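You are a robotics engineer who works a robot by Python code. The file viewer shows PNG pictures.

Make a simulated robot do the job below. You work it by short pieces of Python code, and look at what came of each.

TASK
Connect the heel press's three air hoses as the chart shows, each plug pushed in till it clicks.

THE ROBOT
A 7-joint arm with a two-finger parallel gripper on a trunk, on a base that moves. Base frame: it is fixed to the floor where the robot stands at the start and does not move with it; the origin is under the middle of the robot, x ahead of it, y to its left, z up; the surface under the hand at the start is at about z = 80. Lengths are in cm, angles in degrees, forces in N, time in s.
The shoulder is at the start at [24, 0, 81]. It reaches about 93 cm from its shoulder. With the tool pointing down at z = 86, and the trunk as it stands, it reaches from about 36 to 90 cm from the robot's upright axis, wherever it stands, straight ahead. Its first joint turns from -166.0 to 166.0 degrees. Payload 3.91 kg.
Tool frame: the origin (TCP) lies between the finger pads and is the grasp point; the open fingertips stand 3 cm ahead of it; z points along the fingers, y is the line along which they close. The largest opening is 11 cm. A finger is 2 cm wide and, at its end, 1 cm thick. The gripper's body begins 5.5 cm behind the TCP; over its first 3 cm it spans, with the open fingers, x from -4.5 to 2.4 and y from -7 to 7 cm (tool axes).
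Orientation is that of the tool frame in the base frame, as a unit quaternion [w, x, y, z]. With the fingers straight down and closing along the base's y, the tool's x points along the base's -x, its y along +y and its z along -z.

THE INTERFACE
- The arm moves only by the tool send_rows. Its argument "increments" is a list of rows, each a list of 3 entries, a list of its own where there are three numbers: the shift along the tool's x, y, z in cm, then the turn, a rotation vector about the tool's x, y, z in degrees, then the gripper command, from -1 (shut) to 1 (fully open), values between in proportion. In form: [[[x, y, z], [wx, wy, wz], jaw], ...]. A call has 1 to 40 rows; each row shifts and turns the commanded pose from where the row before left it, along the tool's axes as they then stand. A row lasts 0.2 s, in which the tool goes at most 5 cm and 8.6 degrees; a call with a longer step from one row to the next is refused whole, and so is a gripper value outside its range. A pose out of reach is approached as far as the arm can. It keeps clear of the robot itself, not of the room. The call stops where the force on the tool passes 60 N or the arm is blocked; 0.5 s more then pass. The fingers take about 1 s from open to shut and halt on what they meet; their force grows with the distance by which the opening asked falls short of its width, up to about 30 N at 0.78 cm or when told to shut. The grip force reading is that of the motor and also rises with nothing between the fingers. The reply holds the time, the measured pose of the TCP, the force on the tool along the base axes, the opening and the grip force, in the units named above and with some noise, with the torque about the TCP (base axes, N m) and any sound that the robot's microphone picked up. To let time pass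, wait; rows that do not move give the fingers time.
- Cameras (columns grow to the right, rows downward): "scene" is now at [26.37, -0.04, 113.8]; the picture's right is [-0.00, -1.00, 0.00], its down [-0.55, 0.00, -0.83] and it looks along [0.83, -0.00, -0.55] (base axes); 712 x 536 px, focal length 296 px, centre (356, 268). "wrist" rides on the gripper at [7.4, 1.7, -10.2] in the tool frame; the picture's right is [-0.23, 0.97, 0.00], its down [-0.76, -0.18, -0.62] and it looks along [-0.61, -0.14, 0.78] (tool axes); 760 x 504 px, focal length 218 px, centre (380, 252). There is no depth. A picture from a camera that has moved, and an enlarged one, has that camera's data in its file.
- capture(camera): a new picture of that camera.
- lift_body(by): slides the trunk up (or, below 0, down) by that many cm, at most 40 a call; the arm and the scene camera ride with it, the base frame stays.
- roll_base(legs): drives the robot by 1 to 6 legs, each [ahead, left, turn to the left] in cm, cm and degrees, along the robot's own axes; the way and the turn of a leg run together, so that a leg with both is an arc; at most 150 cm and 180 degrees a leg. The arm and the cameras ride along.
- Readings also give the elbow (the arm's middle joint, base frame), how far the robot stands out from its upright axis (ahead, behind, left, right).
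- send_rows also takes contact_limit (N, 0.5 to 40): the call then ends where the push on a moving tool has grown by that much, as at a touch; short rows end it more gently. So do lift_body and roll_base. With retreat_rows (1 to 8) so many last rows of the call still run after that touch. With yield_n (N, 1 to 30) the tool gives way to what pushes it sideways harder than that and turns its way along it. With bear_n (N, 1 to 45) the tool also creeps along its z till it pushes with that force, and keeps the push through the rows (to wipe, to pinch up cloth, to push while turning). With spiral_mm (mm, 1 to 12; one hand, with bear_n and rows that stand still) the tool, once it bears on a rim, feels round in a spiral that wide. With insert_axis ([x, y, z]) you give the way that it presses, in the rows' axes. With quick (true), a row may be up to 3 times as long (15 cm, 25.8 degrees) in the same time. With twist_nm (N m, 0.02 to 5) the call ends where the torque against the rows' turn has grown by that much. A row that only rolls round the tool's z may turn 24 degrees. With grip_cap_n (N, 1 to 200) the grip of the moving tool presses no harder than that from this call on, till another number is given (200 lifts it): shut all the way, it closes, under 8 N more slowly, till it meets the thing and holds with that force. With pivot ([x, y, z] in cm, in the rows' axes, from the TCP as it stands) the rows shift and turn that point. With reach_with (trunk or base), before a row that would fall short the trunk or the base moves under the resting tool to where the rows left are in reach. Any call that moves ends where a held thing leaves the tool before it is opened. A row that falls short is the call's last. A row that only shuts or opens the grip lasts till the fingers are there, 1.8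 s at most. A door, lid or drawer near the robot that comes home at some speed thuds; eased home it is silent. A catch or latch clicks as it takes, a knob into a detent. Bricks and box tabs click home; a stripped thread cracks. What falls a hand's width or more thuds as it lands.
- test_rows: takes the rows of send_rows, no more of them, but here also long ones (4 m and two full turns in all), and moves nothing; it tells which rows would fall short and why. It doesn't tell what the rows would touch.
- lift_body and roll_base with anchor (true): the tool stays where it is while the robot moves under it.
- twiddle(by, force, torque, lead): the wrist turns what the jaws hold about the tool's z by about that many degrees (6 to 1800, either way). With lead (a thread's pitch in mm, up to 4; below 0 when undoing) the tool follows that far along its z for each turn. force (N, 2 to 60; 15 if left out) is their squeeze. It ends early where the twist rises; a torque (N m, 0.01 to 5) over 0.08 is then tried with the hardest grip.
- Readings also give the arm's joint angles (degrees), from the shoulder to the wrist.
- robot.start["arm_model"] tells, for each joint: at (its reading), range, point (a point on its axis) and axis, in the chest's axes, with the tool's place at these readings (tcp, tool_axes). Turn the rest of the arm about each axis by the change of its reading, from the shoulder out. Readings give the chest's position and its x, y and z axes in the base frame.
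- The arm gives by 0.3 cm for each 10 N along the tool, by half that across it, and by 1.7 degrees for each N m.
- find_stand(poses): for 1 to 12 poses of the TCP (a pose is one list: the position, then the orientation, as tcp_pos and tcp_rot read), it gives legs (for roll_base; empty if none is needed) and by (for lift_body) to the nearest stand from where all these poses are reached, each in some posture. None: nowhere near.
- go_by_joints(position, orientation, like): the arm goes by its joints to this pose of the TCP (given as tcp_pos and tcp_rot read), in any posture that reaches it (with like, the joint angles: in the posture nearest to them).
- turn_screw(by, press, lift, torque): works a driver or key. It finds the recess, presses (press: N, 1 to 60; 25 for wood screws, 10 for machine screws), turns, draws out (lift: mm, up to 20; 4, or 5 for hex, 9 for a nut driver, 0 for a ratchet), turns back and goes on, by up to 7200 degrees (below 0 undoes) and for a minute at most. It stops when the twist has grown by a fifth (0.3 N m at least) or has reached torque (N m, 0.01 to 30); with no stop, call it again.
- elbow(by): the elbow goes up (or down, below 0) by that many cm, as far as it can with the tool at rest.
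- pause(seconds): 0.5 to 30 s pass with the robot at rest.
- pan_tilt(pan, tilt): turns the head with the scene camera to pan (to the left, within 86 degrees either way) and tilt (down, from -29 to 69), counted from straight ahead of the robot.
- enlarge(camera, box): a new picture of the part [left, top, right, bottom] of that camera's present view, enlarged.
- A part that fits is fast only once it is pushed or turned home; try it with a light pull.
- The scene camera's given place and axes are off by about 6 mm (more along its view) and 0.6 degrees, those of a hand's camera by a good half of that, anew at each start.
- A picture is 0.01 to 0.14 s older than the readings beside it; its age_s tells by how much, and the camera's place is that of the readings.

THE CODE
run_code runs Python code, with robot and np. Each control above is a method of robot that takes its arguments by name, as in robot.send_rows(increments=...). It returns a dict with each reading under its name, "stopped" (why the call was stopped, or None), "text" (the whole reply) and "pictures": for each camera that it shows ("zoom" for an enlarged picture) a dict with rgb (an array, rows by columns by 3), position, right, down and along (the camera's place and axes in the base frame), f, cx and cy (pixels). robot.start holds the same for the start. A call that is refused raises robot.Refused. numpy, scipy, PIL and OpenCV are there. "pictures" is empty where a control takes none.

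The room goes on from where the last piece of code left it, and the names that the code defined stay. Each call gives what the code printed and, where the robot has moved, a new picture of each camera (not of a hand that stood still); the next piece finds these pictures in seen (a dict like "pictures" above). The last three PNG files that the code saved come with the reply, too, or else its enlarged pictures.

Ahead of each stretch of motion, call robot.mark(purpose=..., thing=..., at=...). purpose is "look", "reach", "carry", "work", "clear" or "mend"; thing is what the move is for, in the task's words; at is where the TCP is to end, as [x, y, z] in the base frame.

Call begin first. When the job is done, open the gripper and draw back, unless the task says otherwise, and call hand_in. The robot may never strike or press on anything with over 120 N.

Request:
begin()

```text
The code runs in /workdir/runs/start0.
clock: 0.0
tcp_pos: [55.07, 6.88, 100.29]
tcp_rot: [0.001, 0.0, 1.0, 0.003]
ft_force: [0.8, 1.0, 0.2]
wrist_torque: [-0.01, 0.01, -0.01]
grip_width: 11.01
grasp_force: 0.0
joint angles: [55.3, 123.8, -48.1, 101.7, 136.7, -115.2, 70.8]
elbow: [42.32, -21.95, 103.15]
trunk travel left (down, up): [-32.5, 35.7]
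robot x, y, heading: [-0.04, 0.1, -0.2]
stands out: [59.7, 34.0, 34.0, 34.0]
chest position: [13.95, -0.0, 81.12]
chest axes: [[1.0, 0.0, 0.0], [0.0, 1.0, 0.0], [0.0, 0.0, 1.0]]
head pan, tilt: [-0.2, 33.5]
at 0 s; pictures: scene, wrist
```

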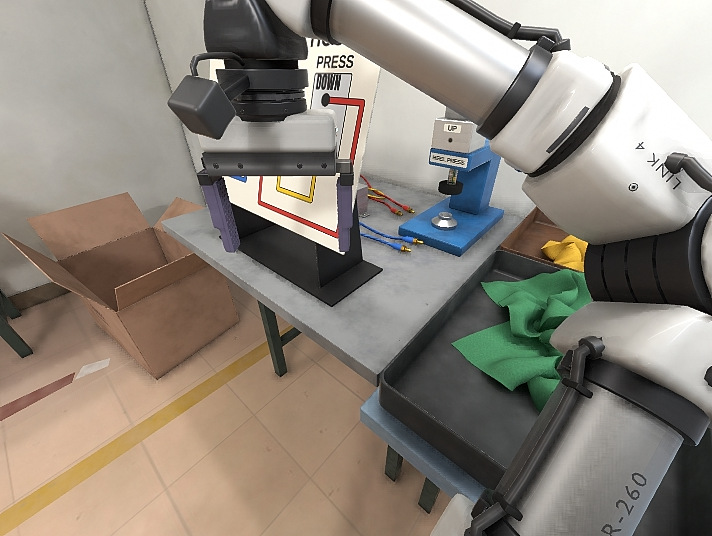

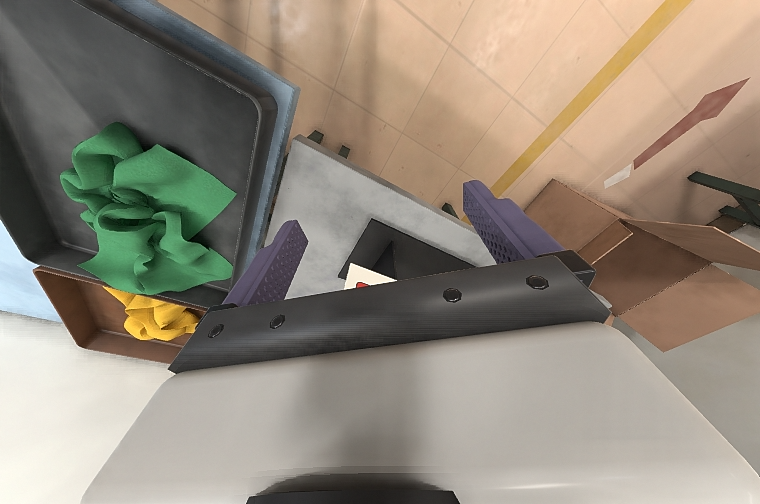

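```python
import os, json
from PIL import Image
print(robot.start.keys())
print(robot.start['arm_model'])
print(robot.start['text'])
for k,p in robot.start['pictures'].items():
    print(k,{a:(b if a!='rgb' else b.shape) for a,b in p.items()})
r=robot.enlarge(camera='scene',box=[340,100,540,270])
Image.fromarray(r['pictures']['zoom']['rgb']).save('z1.png')
r=robot.enlarge(camera='scene',box=[180,20,420,300])
Image.fromarray(r['pictures']['zoom']['rgb']).save('z2.png')
print(r['text'])
```

```text
dict_keys(['stopped', 'text', 'clock', 'tcp_pos', 'tcp_rot', 'ft_force', 'wrist_torque', 'grip_width', 'grasp_force', 'joint angles', 'elbow', 'trunk travel left (down, up)', 'robot x, y, heading', 'stands out', 'chest position', 'chest axes', 'head pan, tilt', 'pictures', 'arm_model'])
{'at': [55.34, 123.76, -48.15, 101.71, 136.65, -115.17, 70.76], 'range': [[-164.0, 164.0], [-66.0, 124.0], [-147.0, 147.0], [2.0, 147.0], [-164.0, 164.0], [-115.0, 115.0], [-172.0, 172.0]], 'point': [[10.0, 0.0, 10.0], [10.0, 0.0, 0.0], [15.11, -7.39, 6.0], [28.44, -22.05, 21.96], [33.79, -14.07, 29.24], [41.07, 6.79, 39.77], [41.09, 6.82, 32.77]], 'axis': [[0.0, 0.0, -1.0], [-0.8226, -0.5686, 0.0], [0.4728, -0.6839, 0.5557], [-0.7842, -0.0389, 0.6193], [0.2976, 0.8522, 0.4304], [0.944, -0.3299, 0.0004], [0.0023, 0.0052, -1.0]], 'slides': [False, False, False, False, False, False, False], 'tcp': [41.12, 6.89, 19.27], 'tool_axes': [[-1.0, 0.0004, -0.0023], [0.0004, 1.0, 0.0052], [0.0023, 0.0052, -1.0]]}
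clock: 0.0
tcp_pos: [55.07, 6.88, 100.29]
tcp_rot: [0.001, 0.0, 1.0, 0.003]
ft_force: [0.8, 1.0, 0.2]
wrist_torque: [-0.01, 0.01, -0.01]
grip_width: 11.01
grasp_force: 0.0
joint angles: [55.3, 123.8, -48.1, 101.7, 136.7, -115.2, 70.8]
elbow: [42.32, -21.95, 103.15]
trunk travel left (down, up): [-32.5, 35.7]
robot x, y, heading: [-0.04, 0.1, -0.2]
stands out: [59.7, 34.0, 34.0, 34.0]
chest position: [13.95, -0.0, 81.12]
chest axes: [[1.0, 0.0, 0.0], [0.0, 1.0, 0.0], [0.0, 0.0, 1.0]]
head pan, tilt: [-0.2, 33.5]
scene {'position': array([ 2.637e+01, -4.000e-02,  1.138e+02]), 'right': array([-0.0034, -1.    ,  0.    ]), 'down': array([-0.5515,  0.0019, -0.8342]), 'along': array([ 0.8342, -0.0029, -0.5515]), 'f': 295.6, 'cx': 356.0, 'cy': 268.0, 'age_s': 0.016, 'rgb': (536, 712, 3)}
wrist {'position': array([ 47.7 ,   8.52, 110.54]), 'right': array([0.228 , 0.9736, 0.005 ]), 'down': array([ 0.7603, -0.1812,  0.6237]), 'along': array([ 0.6082, -0.1383, -0.7816]), 'f': 218.3, 'cx': 380.0, 'cy': 252.0, 'age_s': 0.044, 'rgb': (504, 760, 3)}
1.91 times; it has an f, cx and cy of its own
at 0 s; pictures: z1.png, z2.png
```

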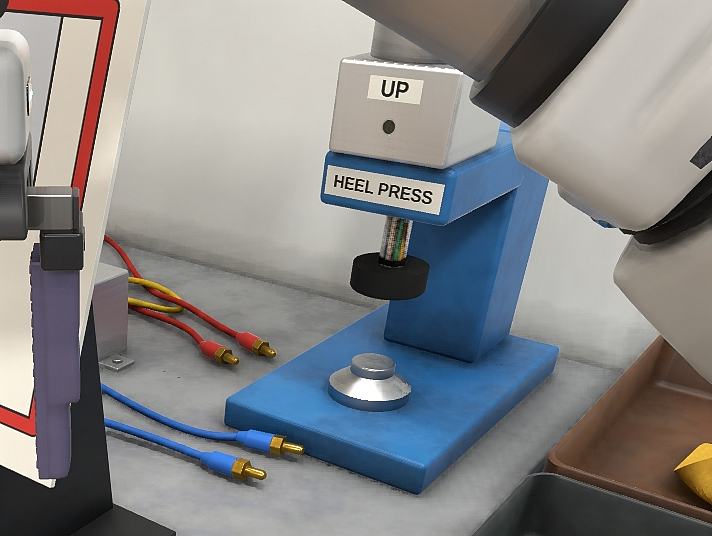

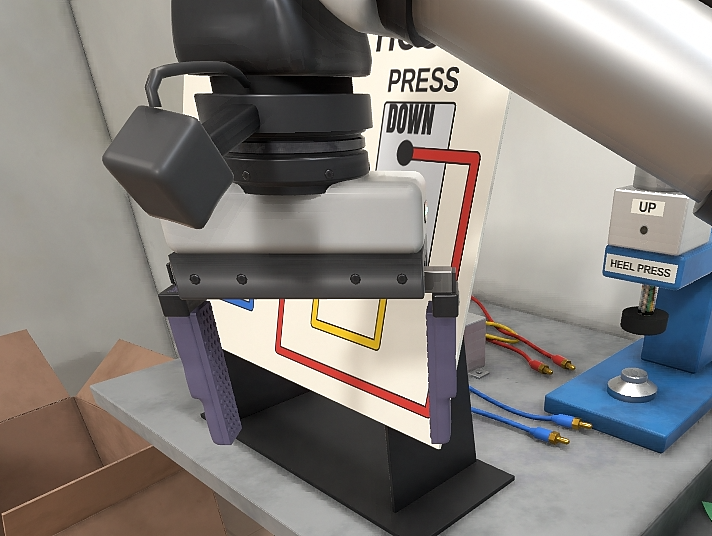

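```python
from scipy.spatial.transform import Rotation as Rot
import cv2
np.set_printoptions(precision=2,suppress=True)
def ray(p,u,v):
    d=np.array(p['along'])+np.array(p['right'])*(u-p['cx'])/p['f']+np.array(p['down'])*(v-p['cy'])/p['f']
    return np.array(p['position']),d/np.linalg.norm(d)
def onz(p,u,v,z):
    o,d=ray(p,u,v); return o+d*(z-o[2])/d[2]
def proj(p,X):
    d=np.array(X)-np.array(p['position']); w=d@p['along']
    return np.array([p['cx']+p['f']*(d@p['right'])/w,p['cy']+p['f']*(d@p['down'])/w])
def tri(obs):
    A=np.zeros((3,3));b=np.zeros(3);rs=[]
    for p,u,v in obs:
        o,d=ray(p,u,v);M=np.eye(3)-np.outer(d,d);A+=M;b+=M@o;rs.append((o,M))
    X=np.linalg.solve(A,b)
    return X,[round(float(np.linalg.norm(M@(X-o))),2) for o,M in rs]
S0=robot.start['pictures']['scene'];W0=robot.start['pictures']['wrist']
for n,(u,v) in dict(near=(379,376),left=(162,222),standR=(333,306),standR2=(383,269),pressFL=(399,233),pressFR=(459,257),pressBR=(503,219),blue1=(410,249),blue2=(421,241),red=(404,213),red2=(414,211),valve=(370,216),back=(370,177)).items():
    print(n,onz(S0,u,v,80))
print(tri([(S0,379,376),(W0,296,136)]))
print(tri([(S0,333,306),(W0,372,218)]))
Image.fromarray(S0['rgb']).resize((1424,1072),Image.LANCZOS).save('s.png')
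```

```text
near [51.33 -3.2  80.  ]
left [100.29  52.31  80.  ]
standR [65.55  3.82 80.  ]
standR2 [77.1  -5.79 80.  ]
pressFL [ 93.49 -11.13  80.  ]
pressFR [ 81.8  -22.86  80.  ]
pressBR [101.94 -40.98  80.  ]
blue1 [ 85.37 -12.65  80.  ]
blue2 [ 89.22 -15.9   80.  ]
red [106.23 -14.17  80.  ]
red2 [107.69 -17.3   80.  ]
valve [104.12  -4.27  80.  ]
back [141.5   -5.87  80.  ]
(array([50.94, -2.98, 80.34]), [0.21, 0.21])
(array([63.54,  3.68, 81.69]), [0.06, 0.06])
at 0 s; pictures: s.png
```

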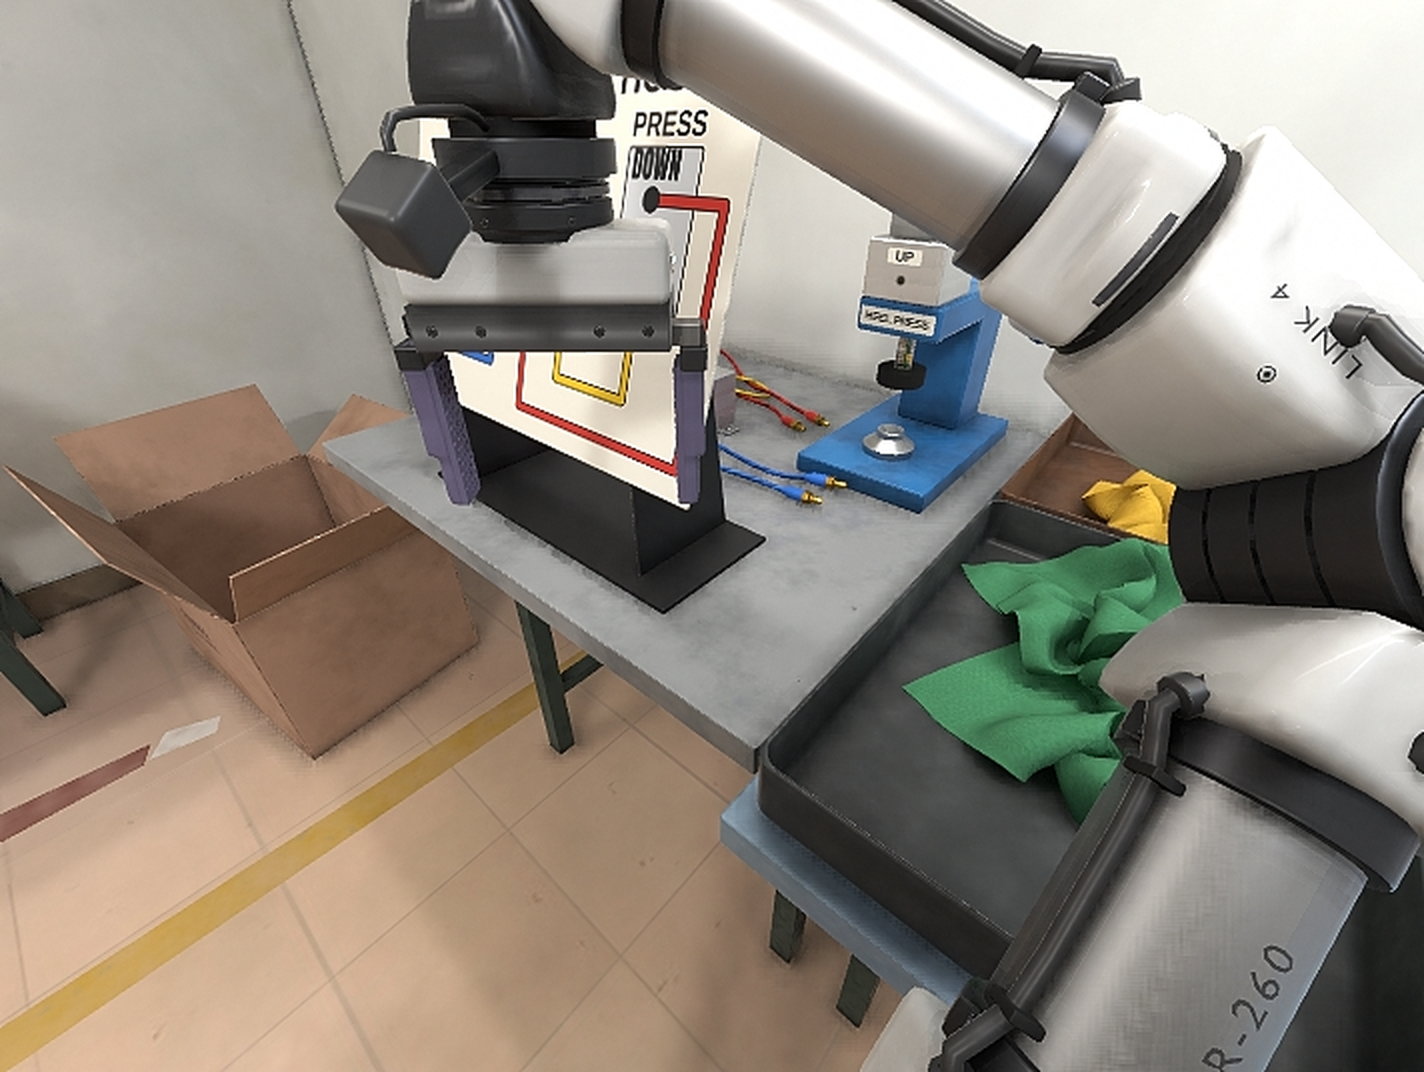

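```python
def show(r):
    print(r['text'])
robot.mark(purpose='look',thing='chart and air hoses',at=[55,7,132])
r=robot.lift_body(by=32); show(r)
r=robot.pan_tilt(pan=5,tilt=45); show(r)
```

```text
clock: 4.4
tcp_pos: [55.16, 6.85, 132.31]
tcp_rot: [0.001, 0.0, 1.0, 0.003]
ft_force: [0.2, -0.3, -0.7]
wrist_torque: [-0.01, 0.0, -0.02]
grip_width: 11.01
grasp_force: 0.0
joint angles: [55.3, 123.9, -48.2, 101.4, 136.7, -115.3, 70.6]
elbow: [42.21, -21.77, 134.94]
trunk travel left (down, up): [-64.5, 3.7]
robot x, y, heading: [-0.04, 0.1, -0.2]
stands out: [59.8, 34.0, 34.0, 34.0]
chest position: [14.04, -0.12, 112.78]
chest axes: [[1.0, 0.0, -0.0001], [0.0, 1.0, 0.0], [0.0001, 0.0, 1.0]]
head pan, tilt: [-0.2, 33.5]
clock: 5.5
tcp_pos: [55.14, 6.86, 132.36]
tcp_rot: [0.001, 0.0, 1.0, 0.003]
ft_force: [0.4, 0.2, -0.2]
wrist_torque: [0.03, -0.03, -0.01]
grip_width: 11.01
grasp_force: 0.1
joint angles: [55.3, 124.0, -48.1, 101.4, 136.7, -115.3, 70.6]
elbow: [42.21, -21.77, 134.94]
trunk travel left (down, up): [-64.5, 3.7]
robot x, y, heading: [-0.04, 0.1, -0.2]
stands out: [59.7, 34.0, 34.0, 34.0]
chest position: [14.03, -0.12, 112.79]
chest axes: [[1.0, 0.0, 0.0], [0.0, 1.0, 0.0], [0.0, 0.0, 1.0]]
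head pan, tilt: [4.9, 45.1]
at 6 s; pictures: scene, wrist
```

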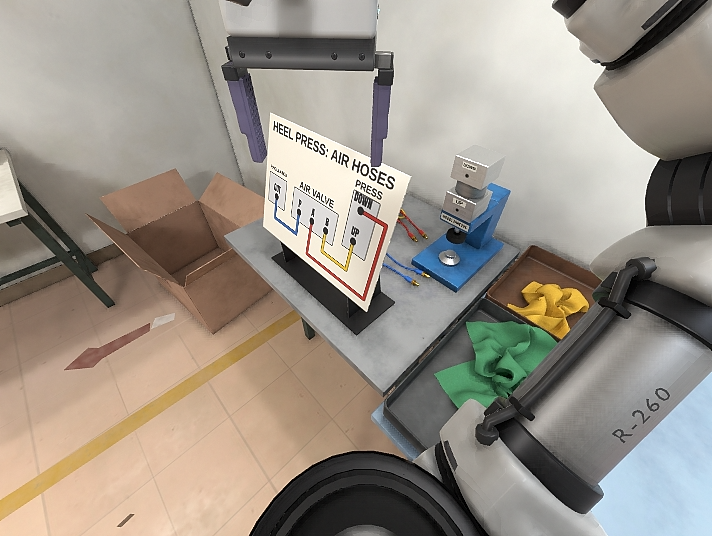

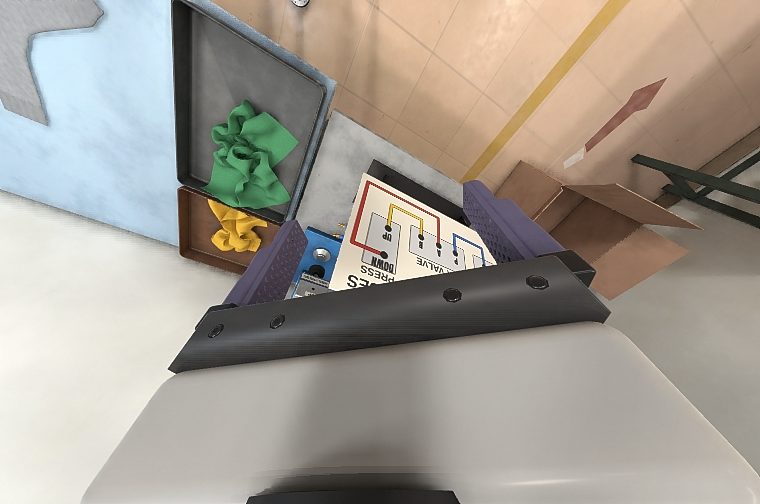

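```python
S1=seen['scene'];W1=seen['wrist']
def zoom(cam,box,name):
    r=robot.enlarge(camera=cam,box=list(box)); p=r['pictures']['zoom']; Image.fromarray(p['rgb']).save(name); return p
Z1a=zoom('scene',[220,105,460,345],'z1.png')
Z1b=zoom('scene',[370,135,530,305],'z2.png')
Z1c=zoom('wrist',[280,140,520,310],'z3.png')
```

```text
at 6 s; pictures: z1.png, z2.png, z3.png
```

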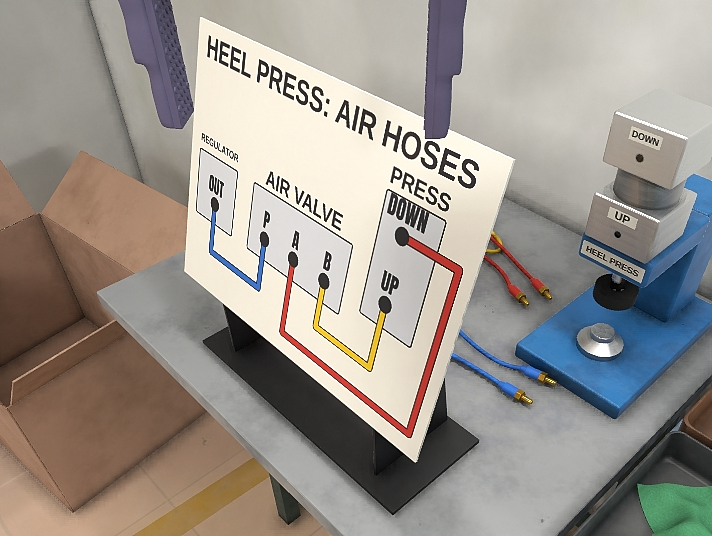

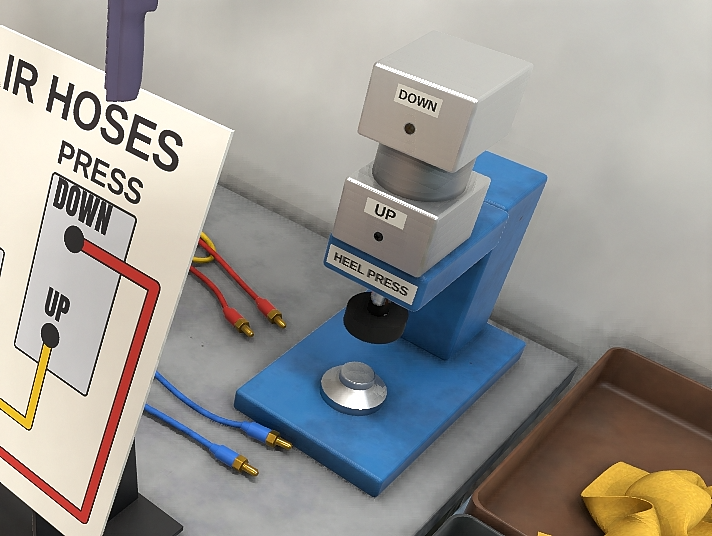

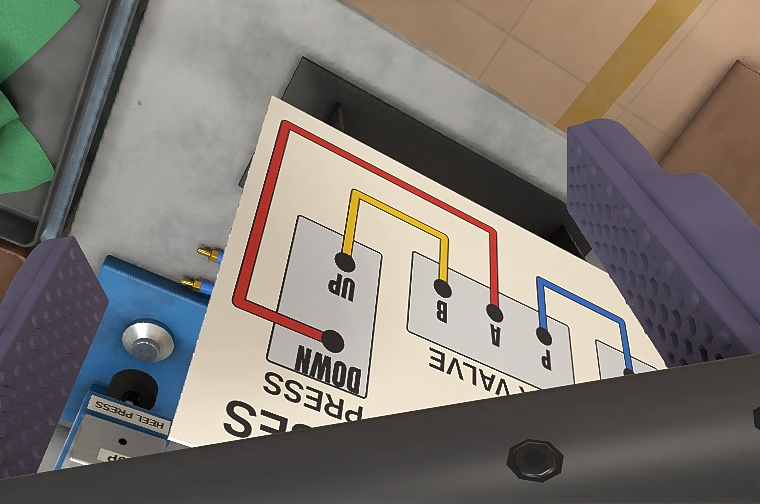

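```python
BR,e=tri([(Z1a,417,462),(S0,344,254.5),(Z1c,272,97)]);print('chart BR',BR,e)
print('near',tri([(S0,379,376),(W0,296,136),(S1,382.5,394),(W1,333,111)]))
print('left',tri([(S0,162,222),(Z1a,97,292)]))
print('standR',tri([(S0,333,306),(Z1a,393,514),(Z1c,302,57)]))
print('standL',onz(Z1a,203,341,80.5), 'standRB',onz(Z1a,479,440,80.5))
print('UP',tri([(S0,450.2,140.3),(Z1b,378,237),(Z1c,122,441)]))
print('blue1',tri([(S0,414.5,250.5),(Z1b,257,473),(Z1c,196,250)]))
print('blue2',tri([(S0,425,241.8),(Z1b,291,446),(Z1c,180,283)]))
print('pressFR',tri([(S0,459,256.5),(Z1b,375,497)]))
print('left',onz(Z1a,97,292,80),'near',onz(S1,382.5,394,80),'backR',onz(Z1b,576,362,80))
```

```text
chart BR [63.74  1.46 91.7 ] [0.3, 0.23, 0.29]
near (array([51.14, -3.05, 80.35]), [0.13, 0.39, 0.39, 0.52])
left (array([100.79,  52.68,  79.77]), [0.02, 0.02])
standR (array([64.1 ,  3.65, 81.54]), [0.22, 0.42, 0.32])
standL [90.64 32.93 80.5 ] standRB [76.3  -5.52 80.5 ]
UP (array([ 86.59, -18.28, 103.33]), [0.3, 0.43, 0.38])
blue1 (array([ 80.43, -12.26,  82.78]), [0.4, 0.66, 0.28])
blue2 (array([ 83.93, -15.34,  82.92]), [0.26, 0.51, 0.32])
pressFR (array([ 80.98, -22.47,  80.64]), [0.02, 0.02])
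left [100.5   52.51  80.  ] near [51.45 -2.72 80.  ] backR [101.76 -46.06  80.  ]
at 6 s; pictures: none, as the robot has not moved
```

```python
TH=np.radians(-41.4)
A_=np.array([np.cos(TH),np.sin(TH),0]);L_=np.array([-np.sin(TH),np.cos(TH),0]);Z_=np.array([0,0,1.])
C0=np.array([51.3,-2.9,0])
RB=np.stack([A_,L_,Z_],1)
def toB(X): return RB.T@(np.array(X,float)-C0)
def fromB(X): return RB@np.array(X,float)+C0
def onplane(p,u,v,ax,val):
    o,d=ray(p,u,v);o=toB(o);d=RB.T@d;return o+d*(val-o[ax])/d[ax]
b=toB(BR);print('BR',b)
BL=onplane(Z1a,184,270,2,b[2]);print('BL',BL)
TR=onplane(Z1a,515,158,1,b[1]);print('TR',TR)
print('TL',onplane(Z1a,201,17,2,TR[2]),onplane(Z1a,201,17,1,BL[1]))
for n,(u,v) in dict(sFR=(393,514),sFL=(203,341),sBR=(479,440)).items(): print(n,onplane(Z1a,u,v,2,80.5))
print('UP',toB([86.59,-18.28,103.33]),'DOWN',onplane(Z1b,410,129,0,toB([86.59,-18.28,103.33])[0]))
for n,(u,v) in dict(pFR=(375,497),pFL=(235,408),pBR=(521,358),red1=(253,334),red2=(285,326),b1=(257,473),b2=(291,446)).items(): print(n,onplane(Z1b,u,v,2,80.5))
print('valve foot',onplane(S0,373,214.5,2,80.3))
print('robot',toB([0,0,0]),'cam',toB(S1['position']),'tcp',toB([55,6.9,132]))
AM=robot.start['arm_model']
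Q0=np.array(AM['at']);PT=np.array(AM['point']);AX=np.array(AM['axis']);RNG=np.array(AM['range'])
def fk(q,full=False):
    R=np.eye(3);t=np.zeros(3);Ts=[]
    for i in range(7):
        Ri=Rot.from_rotvec(AX[i]/np.linalg.norm(AX[i])*np.radians(q[i]-Q0[i])).as_matrix()
        t=t+R@(PT[i]-Ri@PT[i]);R=R@Ri;Ts.append((R,t))
    p=R@np.array(AM['tcp'])+t;Rt=R@np.array(AM['tool_axes']).T
    if full: return p,Rt,[Ts[i][0]@PT[i]+Ts[i][1] for i in range(7)]
    return p,Rt
p,Rt,js=fk(Q0,True);print(p,Rt,np.array(js))
p,Rt,js=fk(np.zeros(7),True);print(p,Rt,np.array(js))
```

```text
BR [ 6.45 11.5  91.7 ]
BL [ 6.49 54.33 91.7 ]
TR [ 15.22  11.5  120.53]
TL [ 15.22  53.3  120.53] [ 15.78  54.33 120.17]
sFR [ 5.78 14.3  80.5 ]
sFL [ 5.81 52.89 80.5 ]
sBR [20.49 14.57 80.5 ]
UP [ 36.64  11.8  103.33] DOWN [ 36.64  11.97 112.53]
pFR [35.32  5.01 80.5 ]
pFL [35.21 20.68 80.5 ]
pBR [62.22  5.05 80.5 ]
red1 [45.36 26.43 80.5 ]
red2 [48.88 24.9  80.5 ]
b1 [30.02 13.98 80.5 ]
b2 [35.   13.88 80.5 ]
valve foot [41.36 33.5  80.3 ]
robot [-40.4  -31.75   0.  ] cam [-21.75 -14.34 143.79] tcp [ -3.71   9.8  132.  ]
[41.12  6.89 19.27] [[-1.    0.    0.  ]
 [ 0.    1.    0.01]
 [-0.    0.01 -1.  ]] [[ 10.     0.    10.  ]
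 [ 10.     0.     0.  ]
 [ 15.11  -7.39   6.  ]
 [ 28.44 -22.05  21.96]
 [ 33.79 -14.07  29.24]
 [ 41.07   6.79  39.77]
 [ 41.09   6.82  32.77]]
[  9.98  -0.   -92.5 ] [[-1.  0. -0.]
 [ 0.  1. -0.]
 [ 0. -0. -1.]] [[ 10.     0.    10.  ]
 [ 10.     0.     0.  ]
 [ 10.     0.   -10.8 ]
 [ 13.52   0.   -36.  ]
 [  9.99  -0.   -47.53]
 [  9.99   0.   -72.  ]
 [  9.98  -0.   -79.  ]]
at 6 s; pictures: none, as the robot has not moved
```

```python
from scipy.spatial.transform import Slerp
def q2R(q): return Rot.from_quat([q[1],q[2],q[3],q[0]]).as_matrix()
def R2q(R):
    x,y,z,w=Rot.from_matrix(R).as_quat();return [float(w),float(x),float(y),float(z)]
ST=dict(r=r)
def cur(): return np.array(ST['r']['tcp_pos']),q2R(ST['r']['tcp_rot'])
def upd(r,pr=True):
    ST['r']=r
    if pr:
        print('stopped',r['stopped']);print(r['text']);print('tcpB',toB(r['tcp_pos']),'elbowB',toB(r['elbow']))
    return r
def jawv(w): return float(np.clip(w/11*2-1,-1,1))
def rows_from(poses,p0,R0):
    rows=[];p,R=p0,R0
    for (p1,R1,j) in poses:
        rows.append([[float(x) for x in R.T@(p1-p)],[float(x) for x in np.degrees(Rot.from_matrix(R.T@R1).as_rotvec())],float(j)]);p,R=p1,R1
    return rows
def plan(wps,j0,step=3.5,ang=6.5,start=None,smooth=2,ease=True):
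    # wps: list of (pos,R,jaw); returns poses along a rounded path
    p0,R0=start if start is not None else cur()
    P=[np.array(p0)]+[np.array(w[0],float) for w in wps];Rs=[R0]+[w[1] for w in wps];J=[j0]+[w[2] for w in wps]
    d=[max(np.linalg.norm(P[i+1]-P[i])/step,np.degrees(Rot.from_matrix(Rs[i].T@Rs[i+1]).magnitude())/ang,1e-3) for i in range(len(wps))]
    s=np.r_[0,np.cumsum(d)];n=int(np.ceil(s[-1]))+(2 if ease else 0)
    w=np.ones(n)
    if ease and n>=3: w[0]=w[-1]=0.4; 
    if ease and n>=6: w[1]=w[-2]=0.8
    t=np.r_[0,np.cumsum(w)];t=t/t[-1]*s[-1];t[-1]=s[-1]
    sl=Slerp(s,Rot.from_matrix(np.array(Rs)))
    PP=np.stack([np.interp(t,s,np.array(P)[:,k]) for k in range(3)],1);RR=sl(np.clip(t,0,s[-1])).as_matrix();JJ=np.interp(t,s,J)
    if len(wps)>1:
        for _ in range(smooth): PP[1:-1]=0.25*PP[:-2]+0.5*PP[1:-1]+0.25*PP[2:]
    return [(PP[i],RR[i],JJ[i]) for i in range(1,len(t))]
def Rtool(z,x):
    z=np.array(z,float);z/=np.linalg.norm(z);x=np.array(x,float);x=x-z*(x@z);x/=np.linalg.norm(x)
    return np.stack([x,np.cross(z,x),z],1)
ST['r']=robot.pause(seconds=0.5) if False else r
ST['r']=dict(tcp_pos=[55.14,6.86,132.36],tcp_rot=[0.001,0,1,0.003])
Rl=Rtool([np.sin(np.radians(22)),0,-np.cos(np.radians(22))],[-1,0,0])
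pl=fromB([29,19,130]);print(pl)
ps=plan([(pl,Rl,1)],1);rows=rows_from(ps,*cur());print(len(rows))
t=robot.test_rows(increments=rows);print(t)
```

```text
[ 85.62  -7.83 130.  ]
12
{'stopped': None, 'text': 'every row is in reach', 'every row is in reach': '', 'pictures': {}}
at 6 s; pictures: scene, wrist
```

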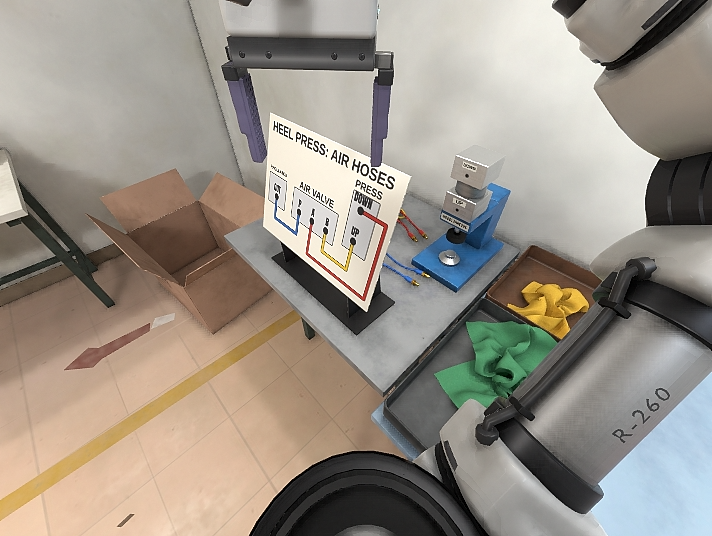

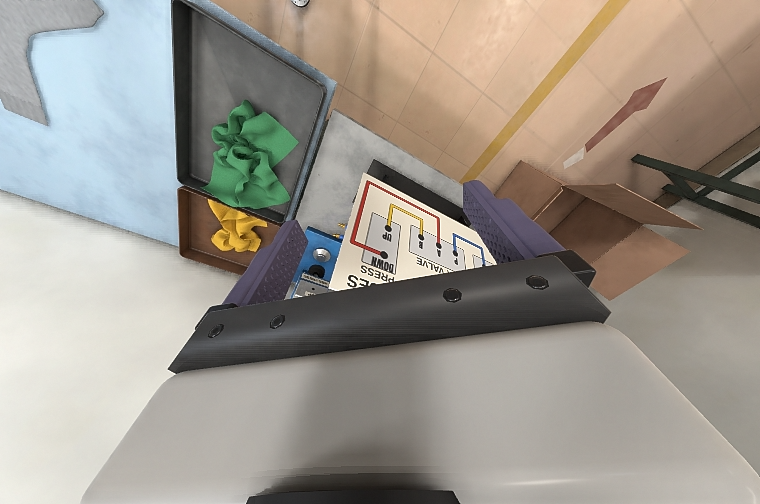

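```python
robot.mark(purpose='look',thing='air valve, regulator and hoses behind the chart',at=[float(x) for x in pl])
r=upd(robot.send_rows(increments=rows))
```

```text
stopped None
clock: 8.3
tcp_pos: [85.45, -7.63, 129.86]
tcp_rot: [0.188, -0.001, 0.982, -0.002]
ft_force: [-0.1, 0.0, 0.5]
wrist_torque: [0.02, -0.01, -0.03]
grip_width: 11.01
grasp_force: 0.1
joint angles: [42.9, 115.7, -67.3, 62.5, 94.3, -101.3, 24.9]
elbow: [49.56, -19.2, 129.88]
joints allow a turn about the tool's z of: [140.0, -190.0]
trunk travel left (down, up): [-64.5, 3.7]
robot x, y, heading: [-0.04, 0.1, -0.2]
stands out: [87.5, 34.0, 34.0, 34.0]
chest position: [14.0, 0.06, 112.99]
chest axes: [[1.0, 0.0, -0.0001], [0.0, 1.0, -0.0001], [0.0001, 0.0001, 1.0]]
head pan, tilt: [4.9, 45.1]
tcpB [ 28.74  19.04 129.86] elbowB [  9.47 -13.38 129.88]
at 8 s; pictures: scene, wrist
```

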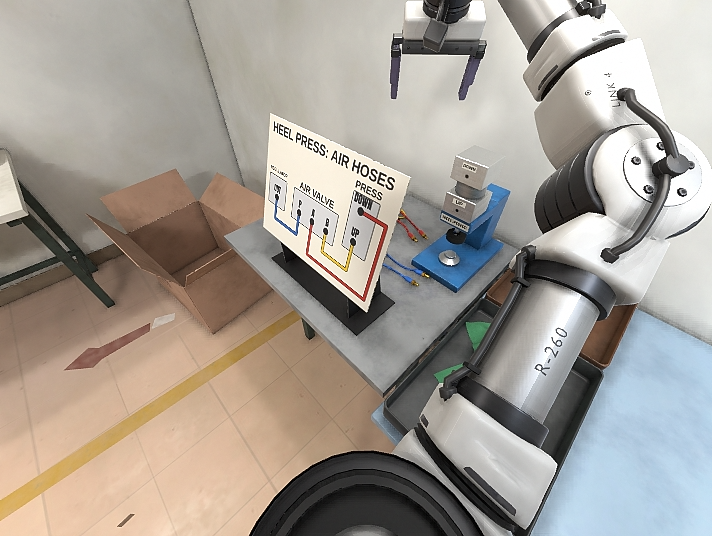

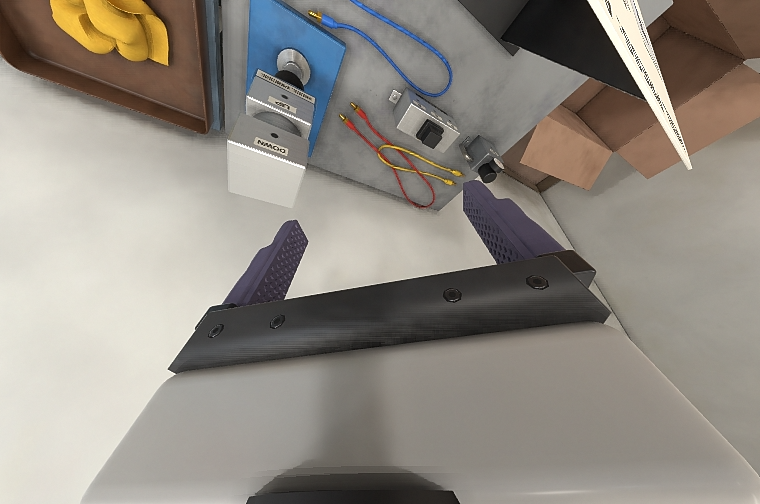

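```python
S2=seen['scene'];W2=seen['wrist']
Z2a=zoom('wrist',[320,70,530,215],'z1.png')
Z2b=zoom('wrist',[380,80,510,190],'z2.png')
Z2c=zoom('wrist',[220,0,480,175],'z3.png')
for n in ['z1','z2','z3']:
    pass
print(toB(W2['position']))
```

```text
[ 19.6   13.27 136.74]
at 8 s; pictures: z1.png, z2.png, z3.png
```

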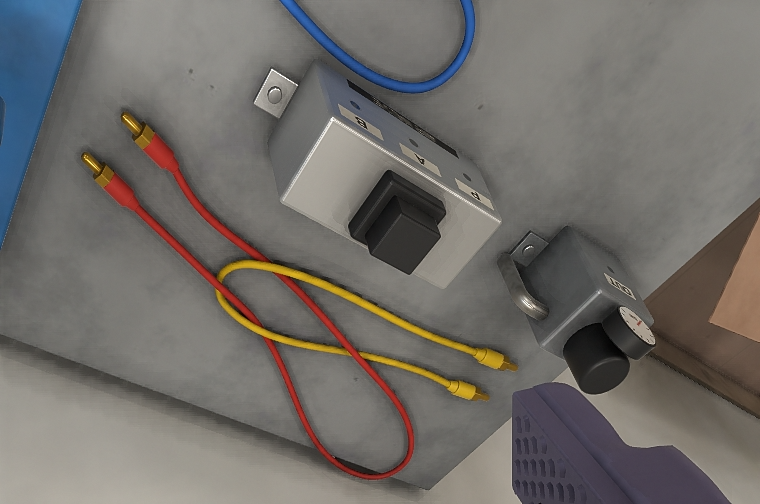

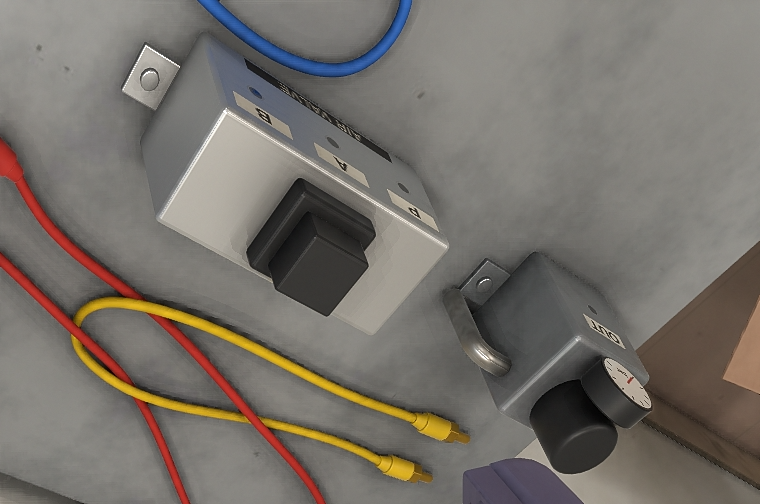

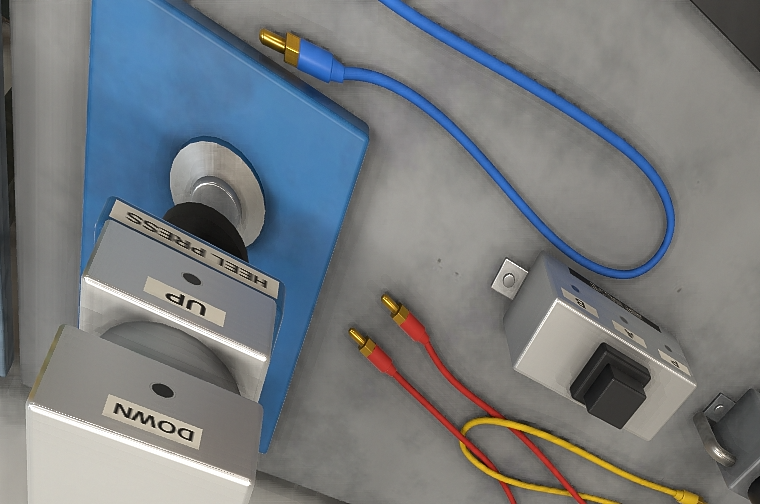

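```python
def topmap(p,z,name,ar=(0,70),lr=(-5,80),s=12):
    H=int((ar[1]-ar[0])*s);W=int((lr[1]-lr[0])*s)
    aa=ar[1]-np.arange(H)/s;ll=lr[1]-np.arange(W)/s
    Aa,Ll=np.meshgrid(aa,ll,indexing='ij')
    X=C0+Aa[...,None]*A_+Ll[...,None]*L_+z*Z_-np.array(p['position'])
    w=X@p['along'];u=p['cx']+p['f']*(X@p['right'])/w;v=p['cy']+p['f']*(X@p['down'])/w
    im=cv2.remap(p['rgb'],(u-0.5).astype(np.float32),(v-0.5).astype(np.float32),cv2.INTER_CUBIC);im[w<=0]=0
    im=np.ascontiguousarray(im)
    g=5 if ar[1]-ar[0]<=40 else 10
    for a in range(int(np.ceil(ar[0]/g))*g,int(ar[1])+1,g):
        y=int((ar[1]-a)*s);cv2.line(im,(0,y),(W,y),(0,255,255),1);cv2.putText(im,str(a),(2,y-2),0,0.5,(255,0,255),1)
    for l in range(int(np.ceil(lr[0]/g))*g,int(lr[1])+1,g):
        x=int((lr[1]-l)*s);cv2.line(im,(x,0),(x,H),(0,255,255),1);cv2.putText(im,str(l),(x+2,H-4),0,0.5,(255,0,255),1)
    if name: Image.fromarray(im).save(name)
    return im
Z2d=robot.enlarge(camera='wrist',box=[220,0,600,230])['pictures']['zoom']
topmap(Z2d,80.6,'m.png')
print('UP',tri([(Z1b,378,237),(Z2c,191,278)]),toB(tri([(Z1b,378,237),(Z2c,191,278)])[0]))
print('DOWN',toB(tri([(Z1b,410,129),(Z2c,162,390)])[0]))
print('b2',toB(tri([(Z1b,291,446),(Z2c,261,35)])[0]),'r1',toB(tri([(Z1b,253,334),(Z2c,385,294)])[0]),'r2',toB(tri([(Z1b,285,326),(Z2c,351,330)])[0]))
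print('valve FRbot',onplane(Z2b,206,31,2,80),'BRbot',onplane(Z2b,140,142,2,80))
v=onplane(Z2b,206,31,2,80)
t=onplane(Z2b,227,107,0,v[0]);print('FRtop',t,'FLtop',onplane(Z2b,449,245,2,t[2]),'BRtop',onplane(Z2b,158,219,2,t[2]))
for n,(u,w) in dict(B=(255,93),A=(334,142),P=(404,187)).items(): print(n,onplane(Z2b,u,w,0,v[0]))
g=onplane(Z2b,534,251,2,80);print('reg FRbot',g,'FRtop',onplane(Z2b,579,337,0,g[0]),'OUT',onplane(Z2b,593,310,0,g[0]))
for n,(u,w) in dict(y1=(517,367),y1b=(476,353),y2=(489,397),y2b=(449,385),r1=(124,113),r1b=(175,168),r2=(84,154),r2b=(134,206)).items(): print(n,onplane(Z2a,u,w,2,80.8))
```

```text
UP (array([ 86.82, -18.4 , 103.74]), [0.29, 0.29]) [ 36.89  11.87 103.74]
DOWN [ 36.76  11.86 112.59]
b2 [32.94 12.43 83.11] r1 [41.97 23.92 83.94] r2 [45.67 22.63 83.67]
valve FRbot [35.28 34.29 80.  ] BRbot [41.17 34.11 80.  ]
FRtop [35.28 34.19 87.35] FLtop [35.31 48.71 87.35] BRtop [41.06 34.16 87.35]
B [35.28 36.57 83.76]
A [35.28 41.71 83.6 ]
P [35.28 46.65 83.66]
reg FRbot [35.52 59.1  80.  ] FRtop [35.52 59.16 88.24] OUT [35.52 63.05 83.23]
y1 [47.15 65.98 80.8 ]
y1b [47.69 61.08 80.8 ]
y2 [51.07 66.32 80.8 ]
y2b [51.67 61.48 80.8 ]
r1 [43.67 24.2  80.8 ]
r1b [45.33 28.8  80.8 ]
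r2 [47.33 22.74 80.8 ]
r2b [49.14 27.29 80.8 ]
at 8 s; pictures: m.png
```

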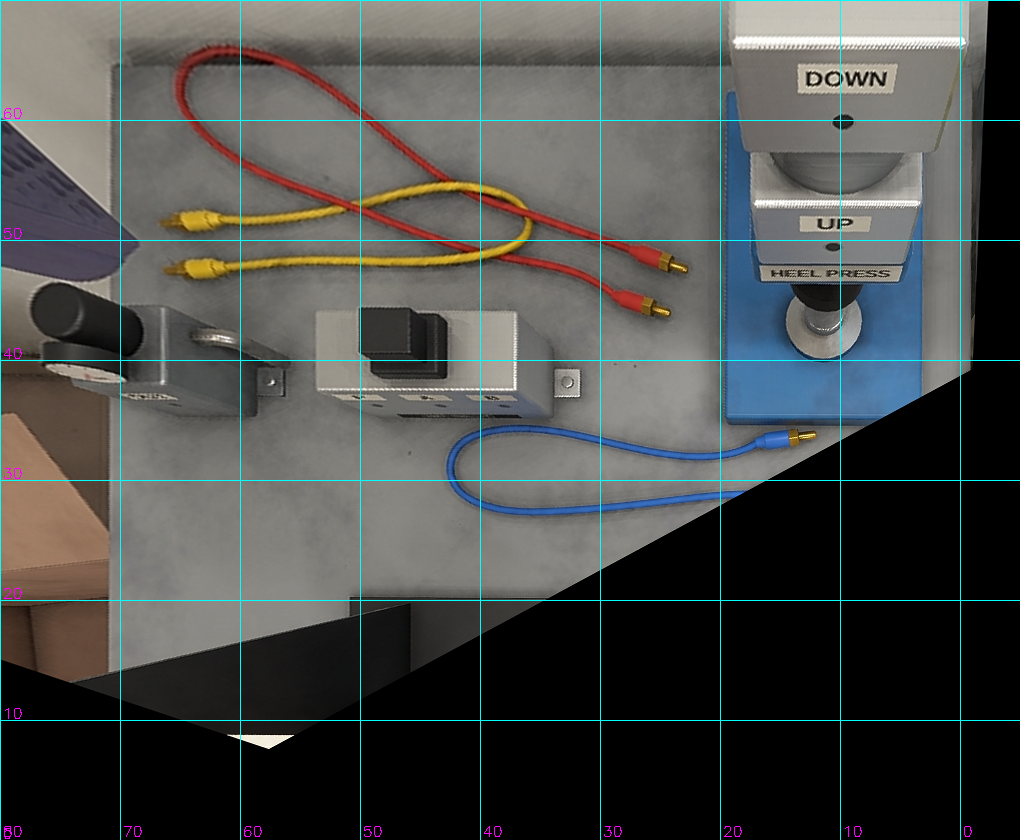

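```python
X,e=tri([(S0,361,409),(W0,300,87),(S1,372,414),(W1,336,81)]);print('blue corner',toB(X),e)
zb=X[2]
topmap(W1,zb,'m.png',ar=(-20,80),lr=(-130,20),s=7)
print('leg L',onplane(S0,281,376,2,0),'leg R',onplane(S0,393,481,2,0),'leg blue',onplane(S0,426,512,2,0))
print('box',onplane(S1,213,334,2,0),onplane(S1,272,290,2,0),onplane(S1,165,285,2,0))
Zx=zoom('wrist',[365,135,425,180],'z1.png')
Zy=zoom('scene',[255,235,405,345],'z2.png')
```

```text
blue corner [-5.15 -1.42 80.6 ] [0.19, 0.52, 0.5, 0.44]
leg L [20.46 66.42  0.  ] leg R [20.    4.77 -0.  ] leg blue [19.89 -7.78  0.  ]
box [-17.04 106.98   0.  ] [ 24.66 112.11   0.  ] [-23.3  163.78   0.  ]
at 8 s; pictures: m.png, z1.png, z2.png
```

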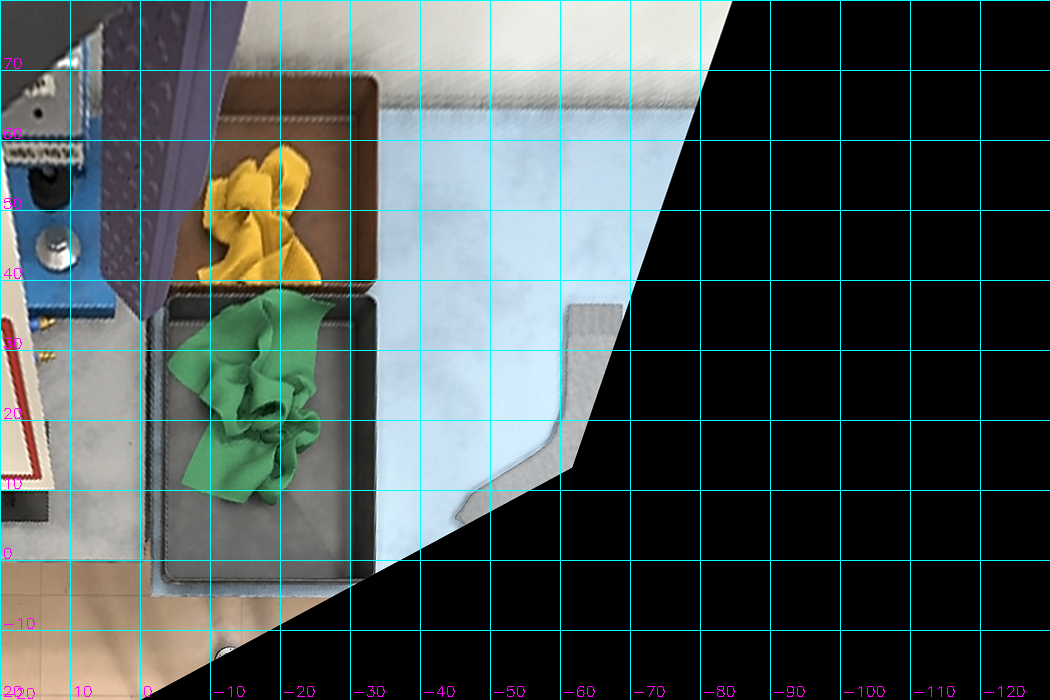

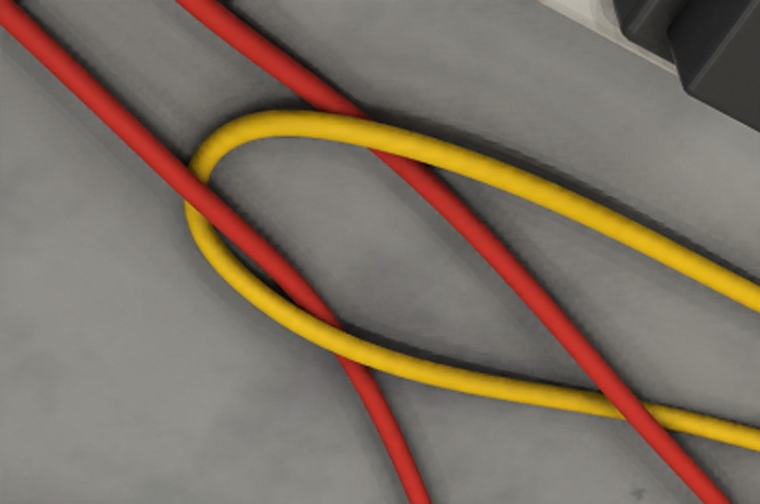

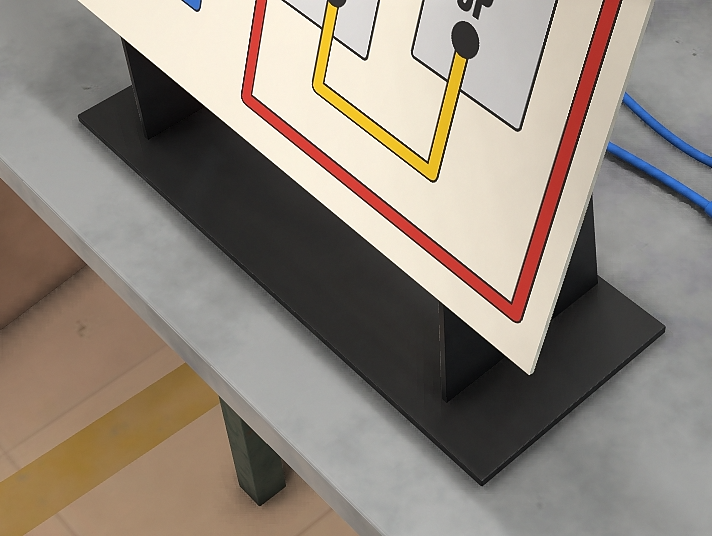

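```python
Zs=zoom('scene',[255,100,425,230],'z1.png')
Zw=zoom('wrist',[440,0,720,190],'z2.png')
Zt=zoom('scene',[370,0,500,110],'z3.png')
```

```text
at 8 s; pictures: z1.png, z2.png, z3.png
```

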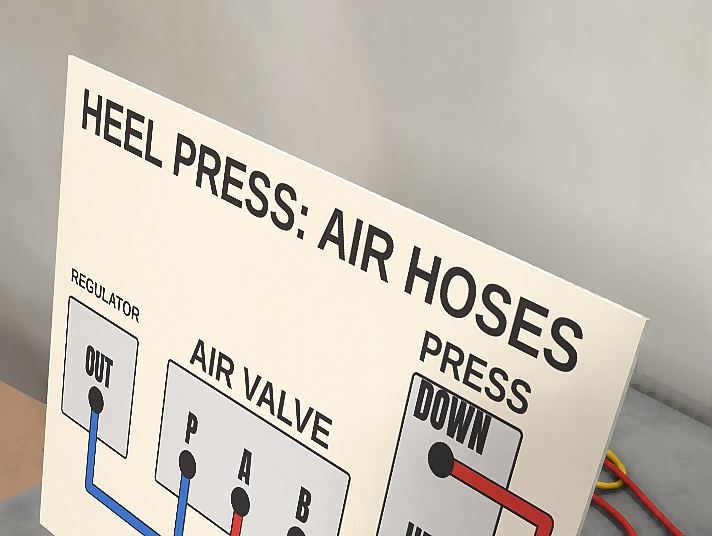

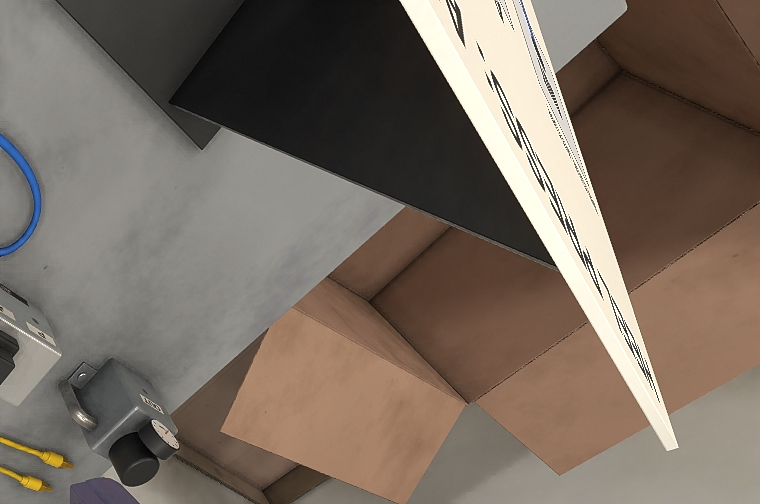

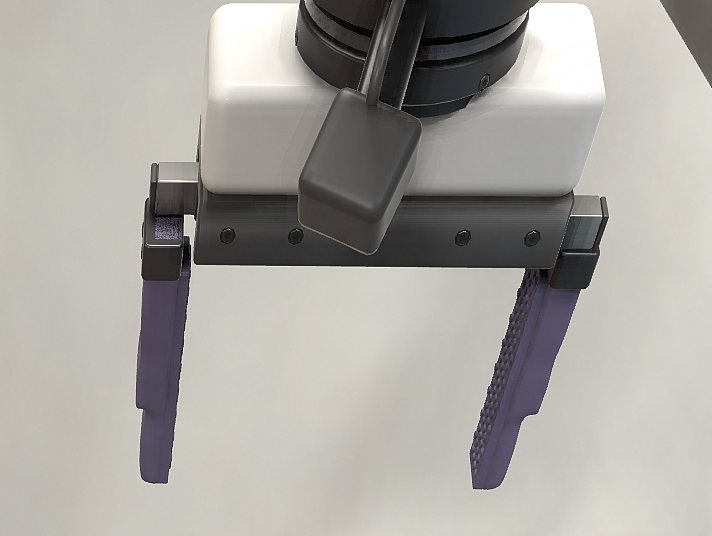

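```python
from scipy.optimize import least_squares
for p in [S0,S1,S2,Z1a,Z1b,Zs,Zt,Zy]: p['cam']='s'
for p in [W0,W1,W2,Z1c,Z2a,Z2b,Z2c,Z2d,Zw,Zx]: p['cam']='w'
def zoom(cam,box,name=None):
    r=robot.enlarge(camera=cam,box=[int(round(x)) for x in box]); p=r['pictures']['zoom']; p['cam']=cam[0]
    if name: Image.fromarray(p['rgb']).save(name)
    return p
CAL=dict(s=np.zeros(6),w=np.zeros(6))
def corr(p,cal=None):
    c=(cal or CAL)[p['cam']];M=np.stack([p['right'],p['down'],p['along']],1)
    M2=M@Rot.from_rotvec(np.radians(c[:3])).as_matrix()
    q=dict(p);q['position']=np.array(p['position'])+M@c[3:];q['right'],q['down'],q['along']=M2.T;return q
print(Z1b['f'],Z1b['cx'],Z1b['cy'],Z1b['along'],S1['along'])
OBS={
'near':[(S0,379,376),(W0,296,136),(S1,382.5,394),(W1,333,111)],
'standR':[(S0,333,306),(Z1c,302,57),(W0,372,218),(Zy,483,483)],
'BR':[(Zy,531,375),(S0,344,254.5),(Z1c,272,97)],
'UP':[(S0,450.2,140.3),(Z1b,378,237),(Z1c,122,441),(Z2c,191,278)],
'DOWN':[(Z1b,410,129),(Z2c,162,390)],
'b2':[(Z1b,291,446),(Z2c,261,35),(Z1c,180,283)],
'r1':[(Z1b,253,334),(Z2c,385,294)],'r2':[(Z1b,285,326),(Z2c,351,330)],
'TL':[(Zs,69,55),(Zw,679,448)],
'left':[(Z1a,97,292),(Zw,627,8),(S0,162,222)],
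'pFL':[(Z1b,235,391),(Z2c,368,124)],
}
pt,Rt_=cur()
KNOWN=[(Zt,167,481,pt+Rt_@np.array([0.6,5.5,3])),(Zt,474,487,pt+Rt_@np.array([0.6,-5.5,3]))]
def bundle(OBS,KNOWN=[],ZC={},pr=True):
    names=list(OBS);X0=np.concatenate([tri(OBS[n])[0] for n in names])
    def res(x):
        cal=dict(s=x[:6],w=x[6:12]);out=list(x[:6]/np.array([.5,.5,.5,.5,.5,.8]))+list(x[6:12]/.3)
        for i,n in enumerate(names):
            X=x[12+3*i:15+3*i]
            for p,u,v in OBS[n]: out+=list((proj(corr(p,cal),X)-[u,v])/(1.0+p['f']*0.0015))
            if n in ZC: out.append((X[2]-ZC[n][0])/ZC[n][1])
        for p,u,v,X in KNOWN: out+=list((proj(corr(p,cal),X)-[u,v])/(p['f']*0.004))
        return np.array(out)
    s=least_squares(res,np.r_[np.zeros(12),X0],loss='soft_l1')
    CAL['s'],CAL['w']=s.x[:6],s.x[6:12]
    P={n:s.x[12+3*i:15+3*i] for i,n in enumerate(names)}
    if pr:
        print(CAL,'cost',s.cost)
        for n in names: print(n,toB(P[n]),[np.round(proj(corr(p),P[n])-[u,v],1).tolist() for p,u,v in OBS[n]])
    return P
P=bundle(OBS,KNOWN)
for p,u,v,X in KNOWN: print(proj(p,X),proj(corr(p),X),u,v)
```

```text
931.9 59.6 419.3 [ 0.7   0.06 -0.71] [ 0.7   0.06 -0.71]
{'s': array([-0.3 ,  0.35,  0.13,  0.1 ,  0.4 ,  0.11]), 'w': array([0.09, 0.12, 0.16, 0.04, 0.21, 0.02])} cost 5.145325836312232
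near [ 0.3  -0.37 78.91] [[-1.2, 0.9], [-0.7, 1.3], [0.8, -0.5], [0.5, -1.4]]
standR [ 5.79 13.56 79.97] [[-0.4, -0.0], [0.2, 0.5], [-0.6, -0.1], [-0.3, 0.4]]
BR [ 6.92 11.58 90.43] [[-0.1, -1.2], [0.3, 0.3], [0.1, -0.5]]
UP [ 37.97  11.76 102.19] [[0.8, -0.3], [0.8, 0.4], [0.2, 0.2], [0.6, -0.2]]
DOWN [ 37.99  11.8  111.23] [[0.2, -0.1], [0.1, -0.1]]
b2 [33.54 12.29 81.59] [[-0.0, -0.8], [-0.3, 0.1], [0.4, -0.9]]
r1 [43.06 24.22 81.94] [[-1.5, -0.1], [-0.7, 0.1]]
r2 [47.02 22.9  81.5 ] [[-0.4, -0.0], [-0.2, 0.0]]
TL [ 16.07  53.91 119.27] [[0.5, 1.1], [0.2, 0.3]]
left [ 0.36 72.4  79.68] [[0.3, 0.8], [-0.0, 0.1], [-0.5, -0.5]]
pFL [33.79 19.19 83.48] [[0.5, 0.1], [0.2, -0.0]]
[184.73 502.33] [172.36 480.3 ] 167 481
[480.87 508.82] [469.06 487.01] 474 487
at 8 s; pictures: none, as the robot has not moved
```

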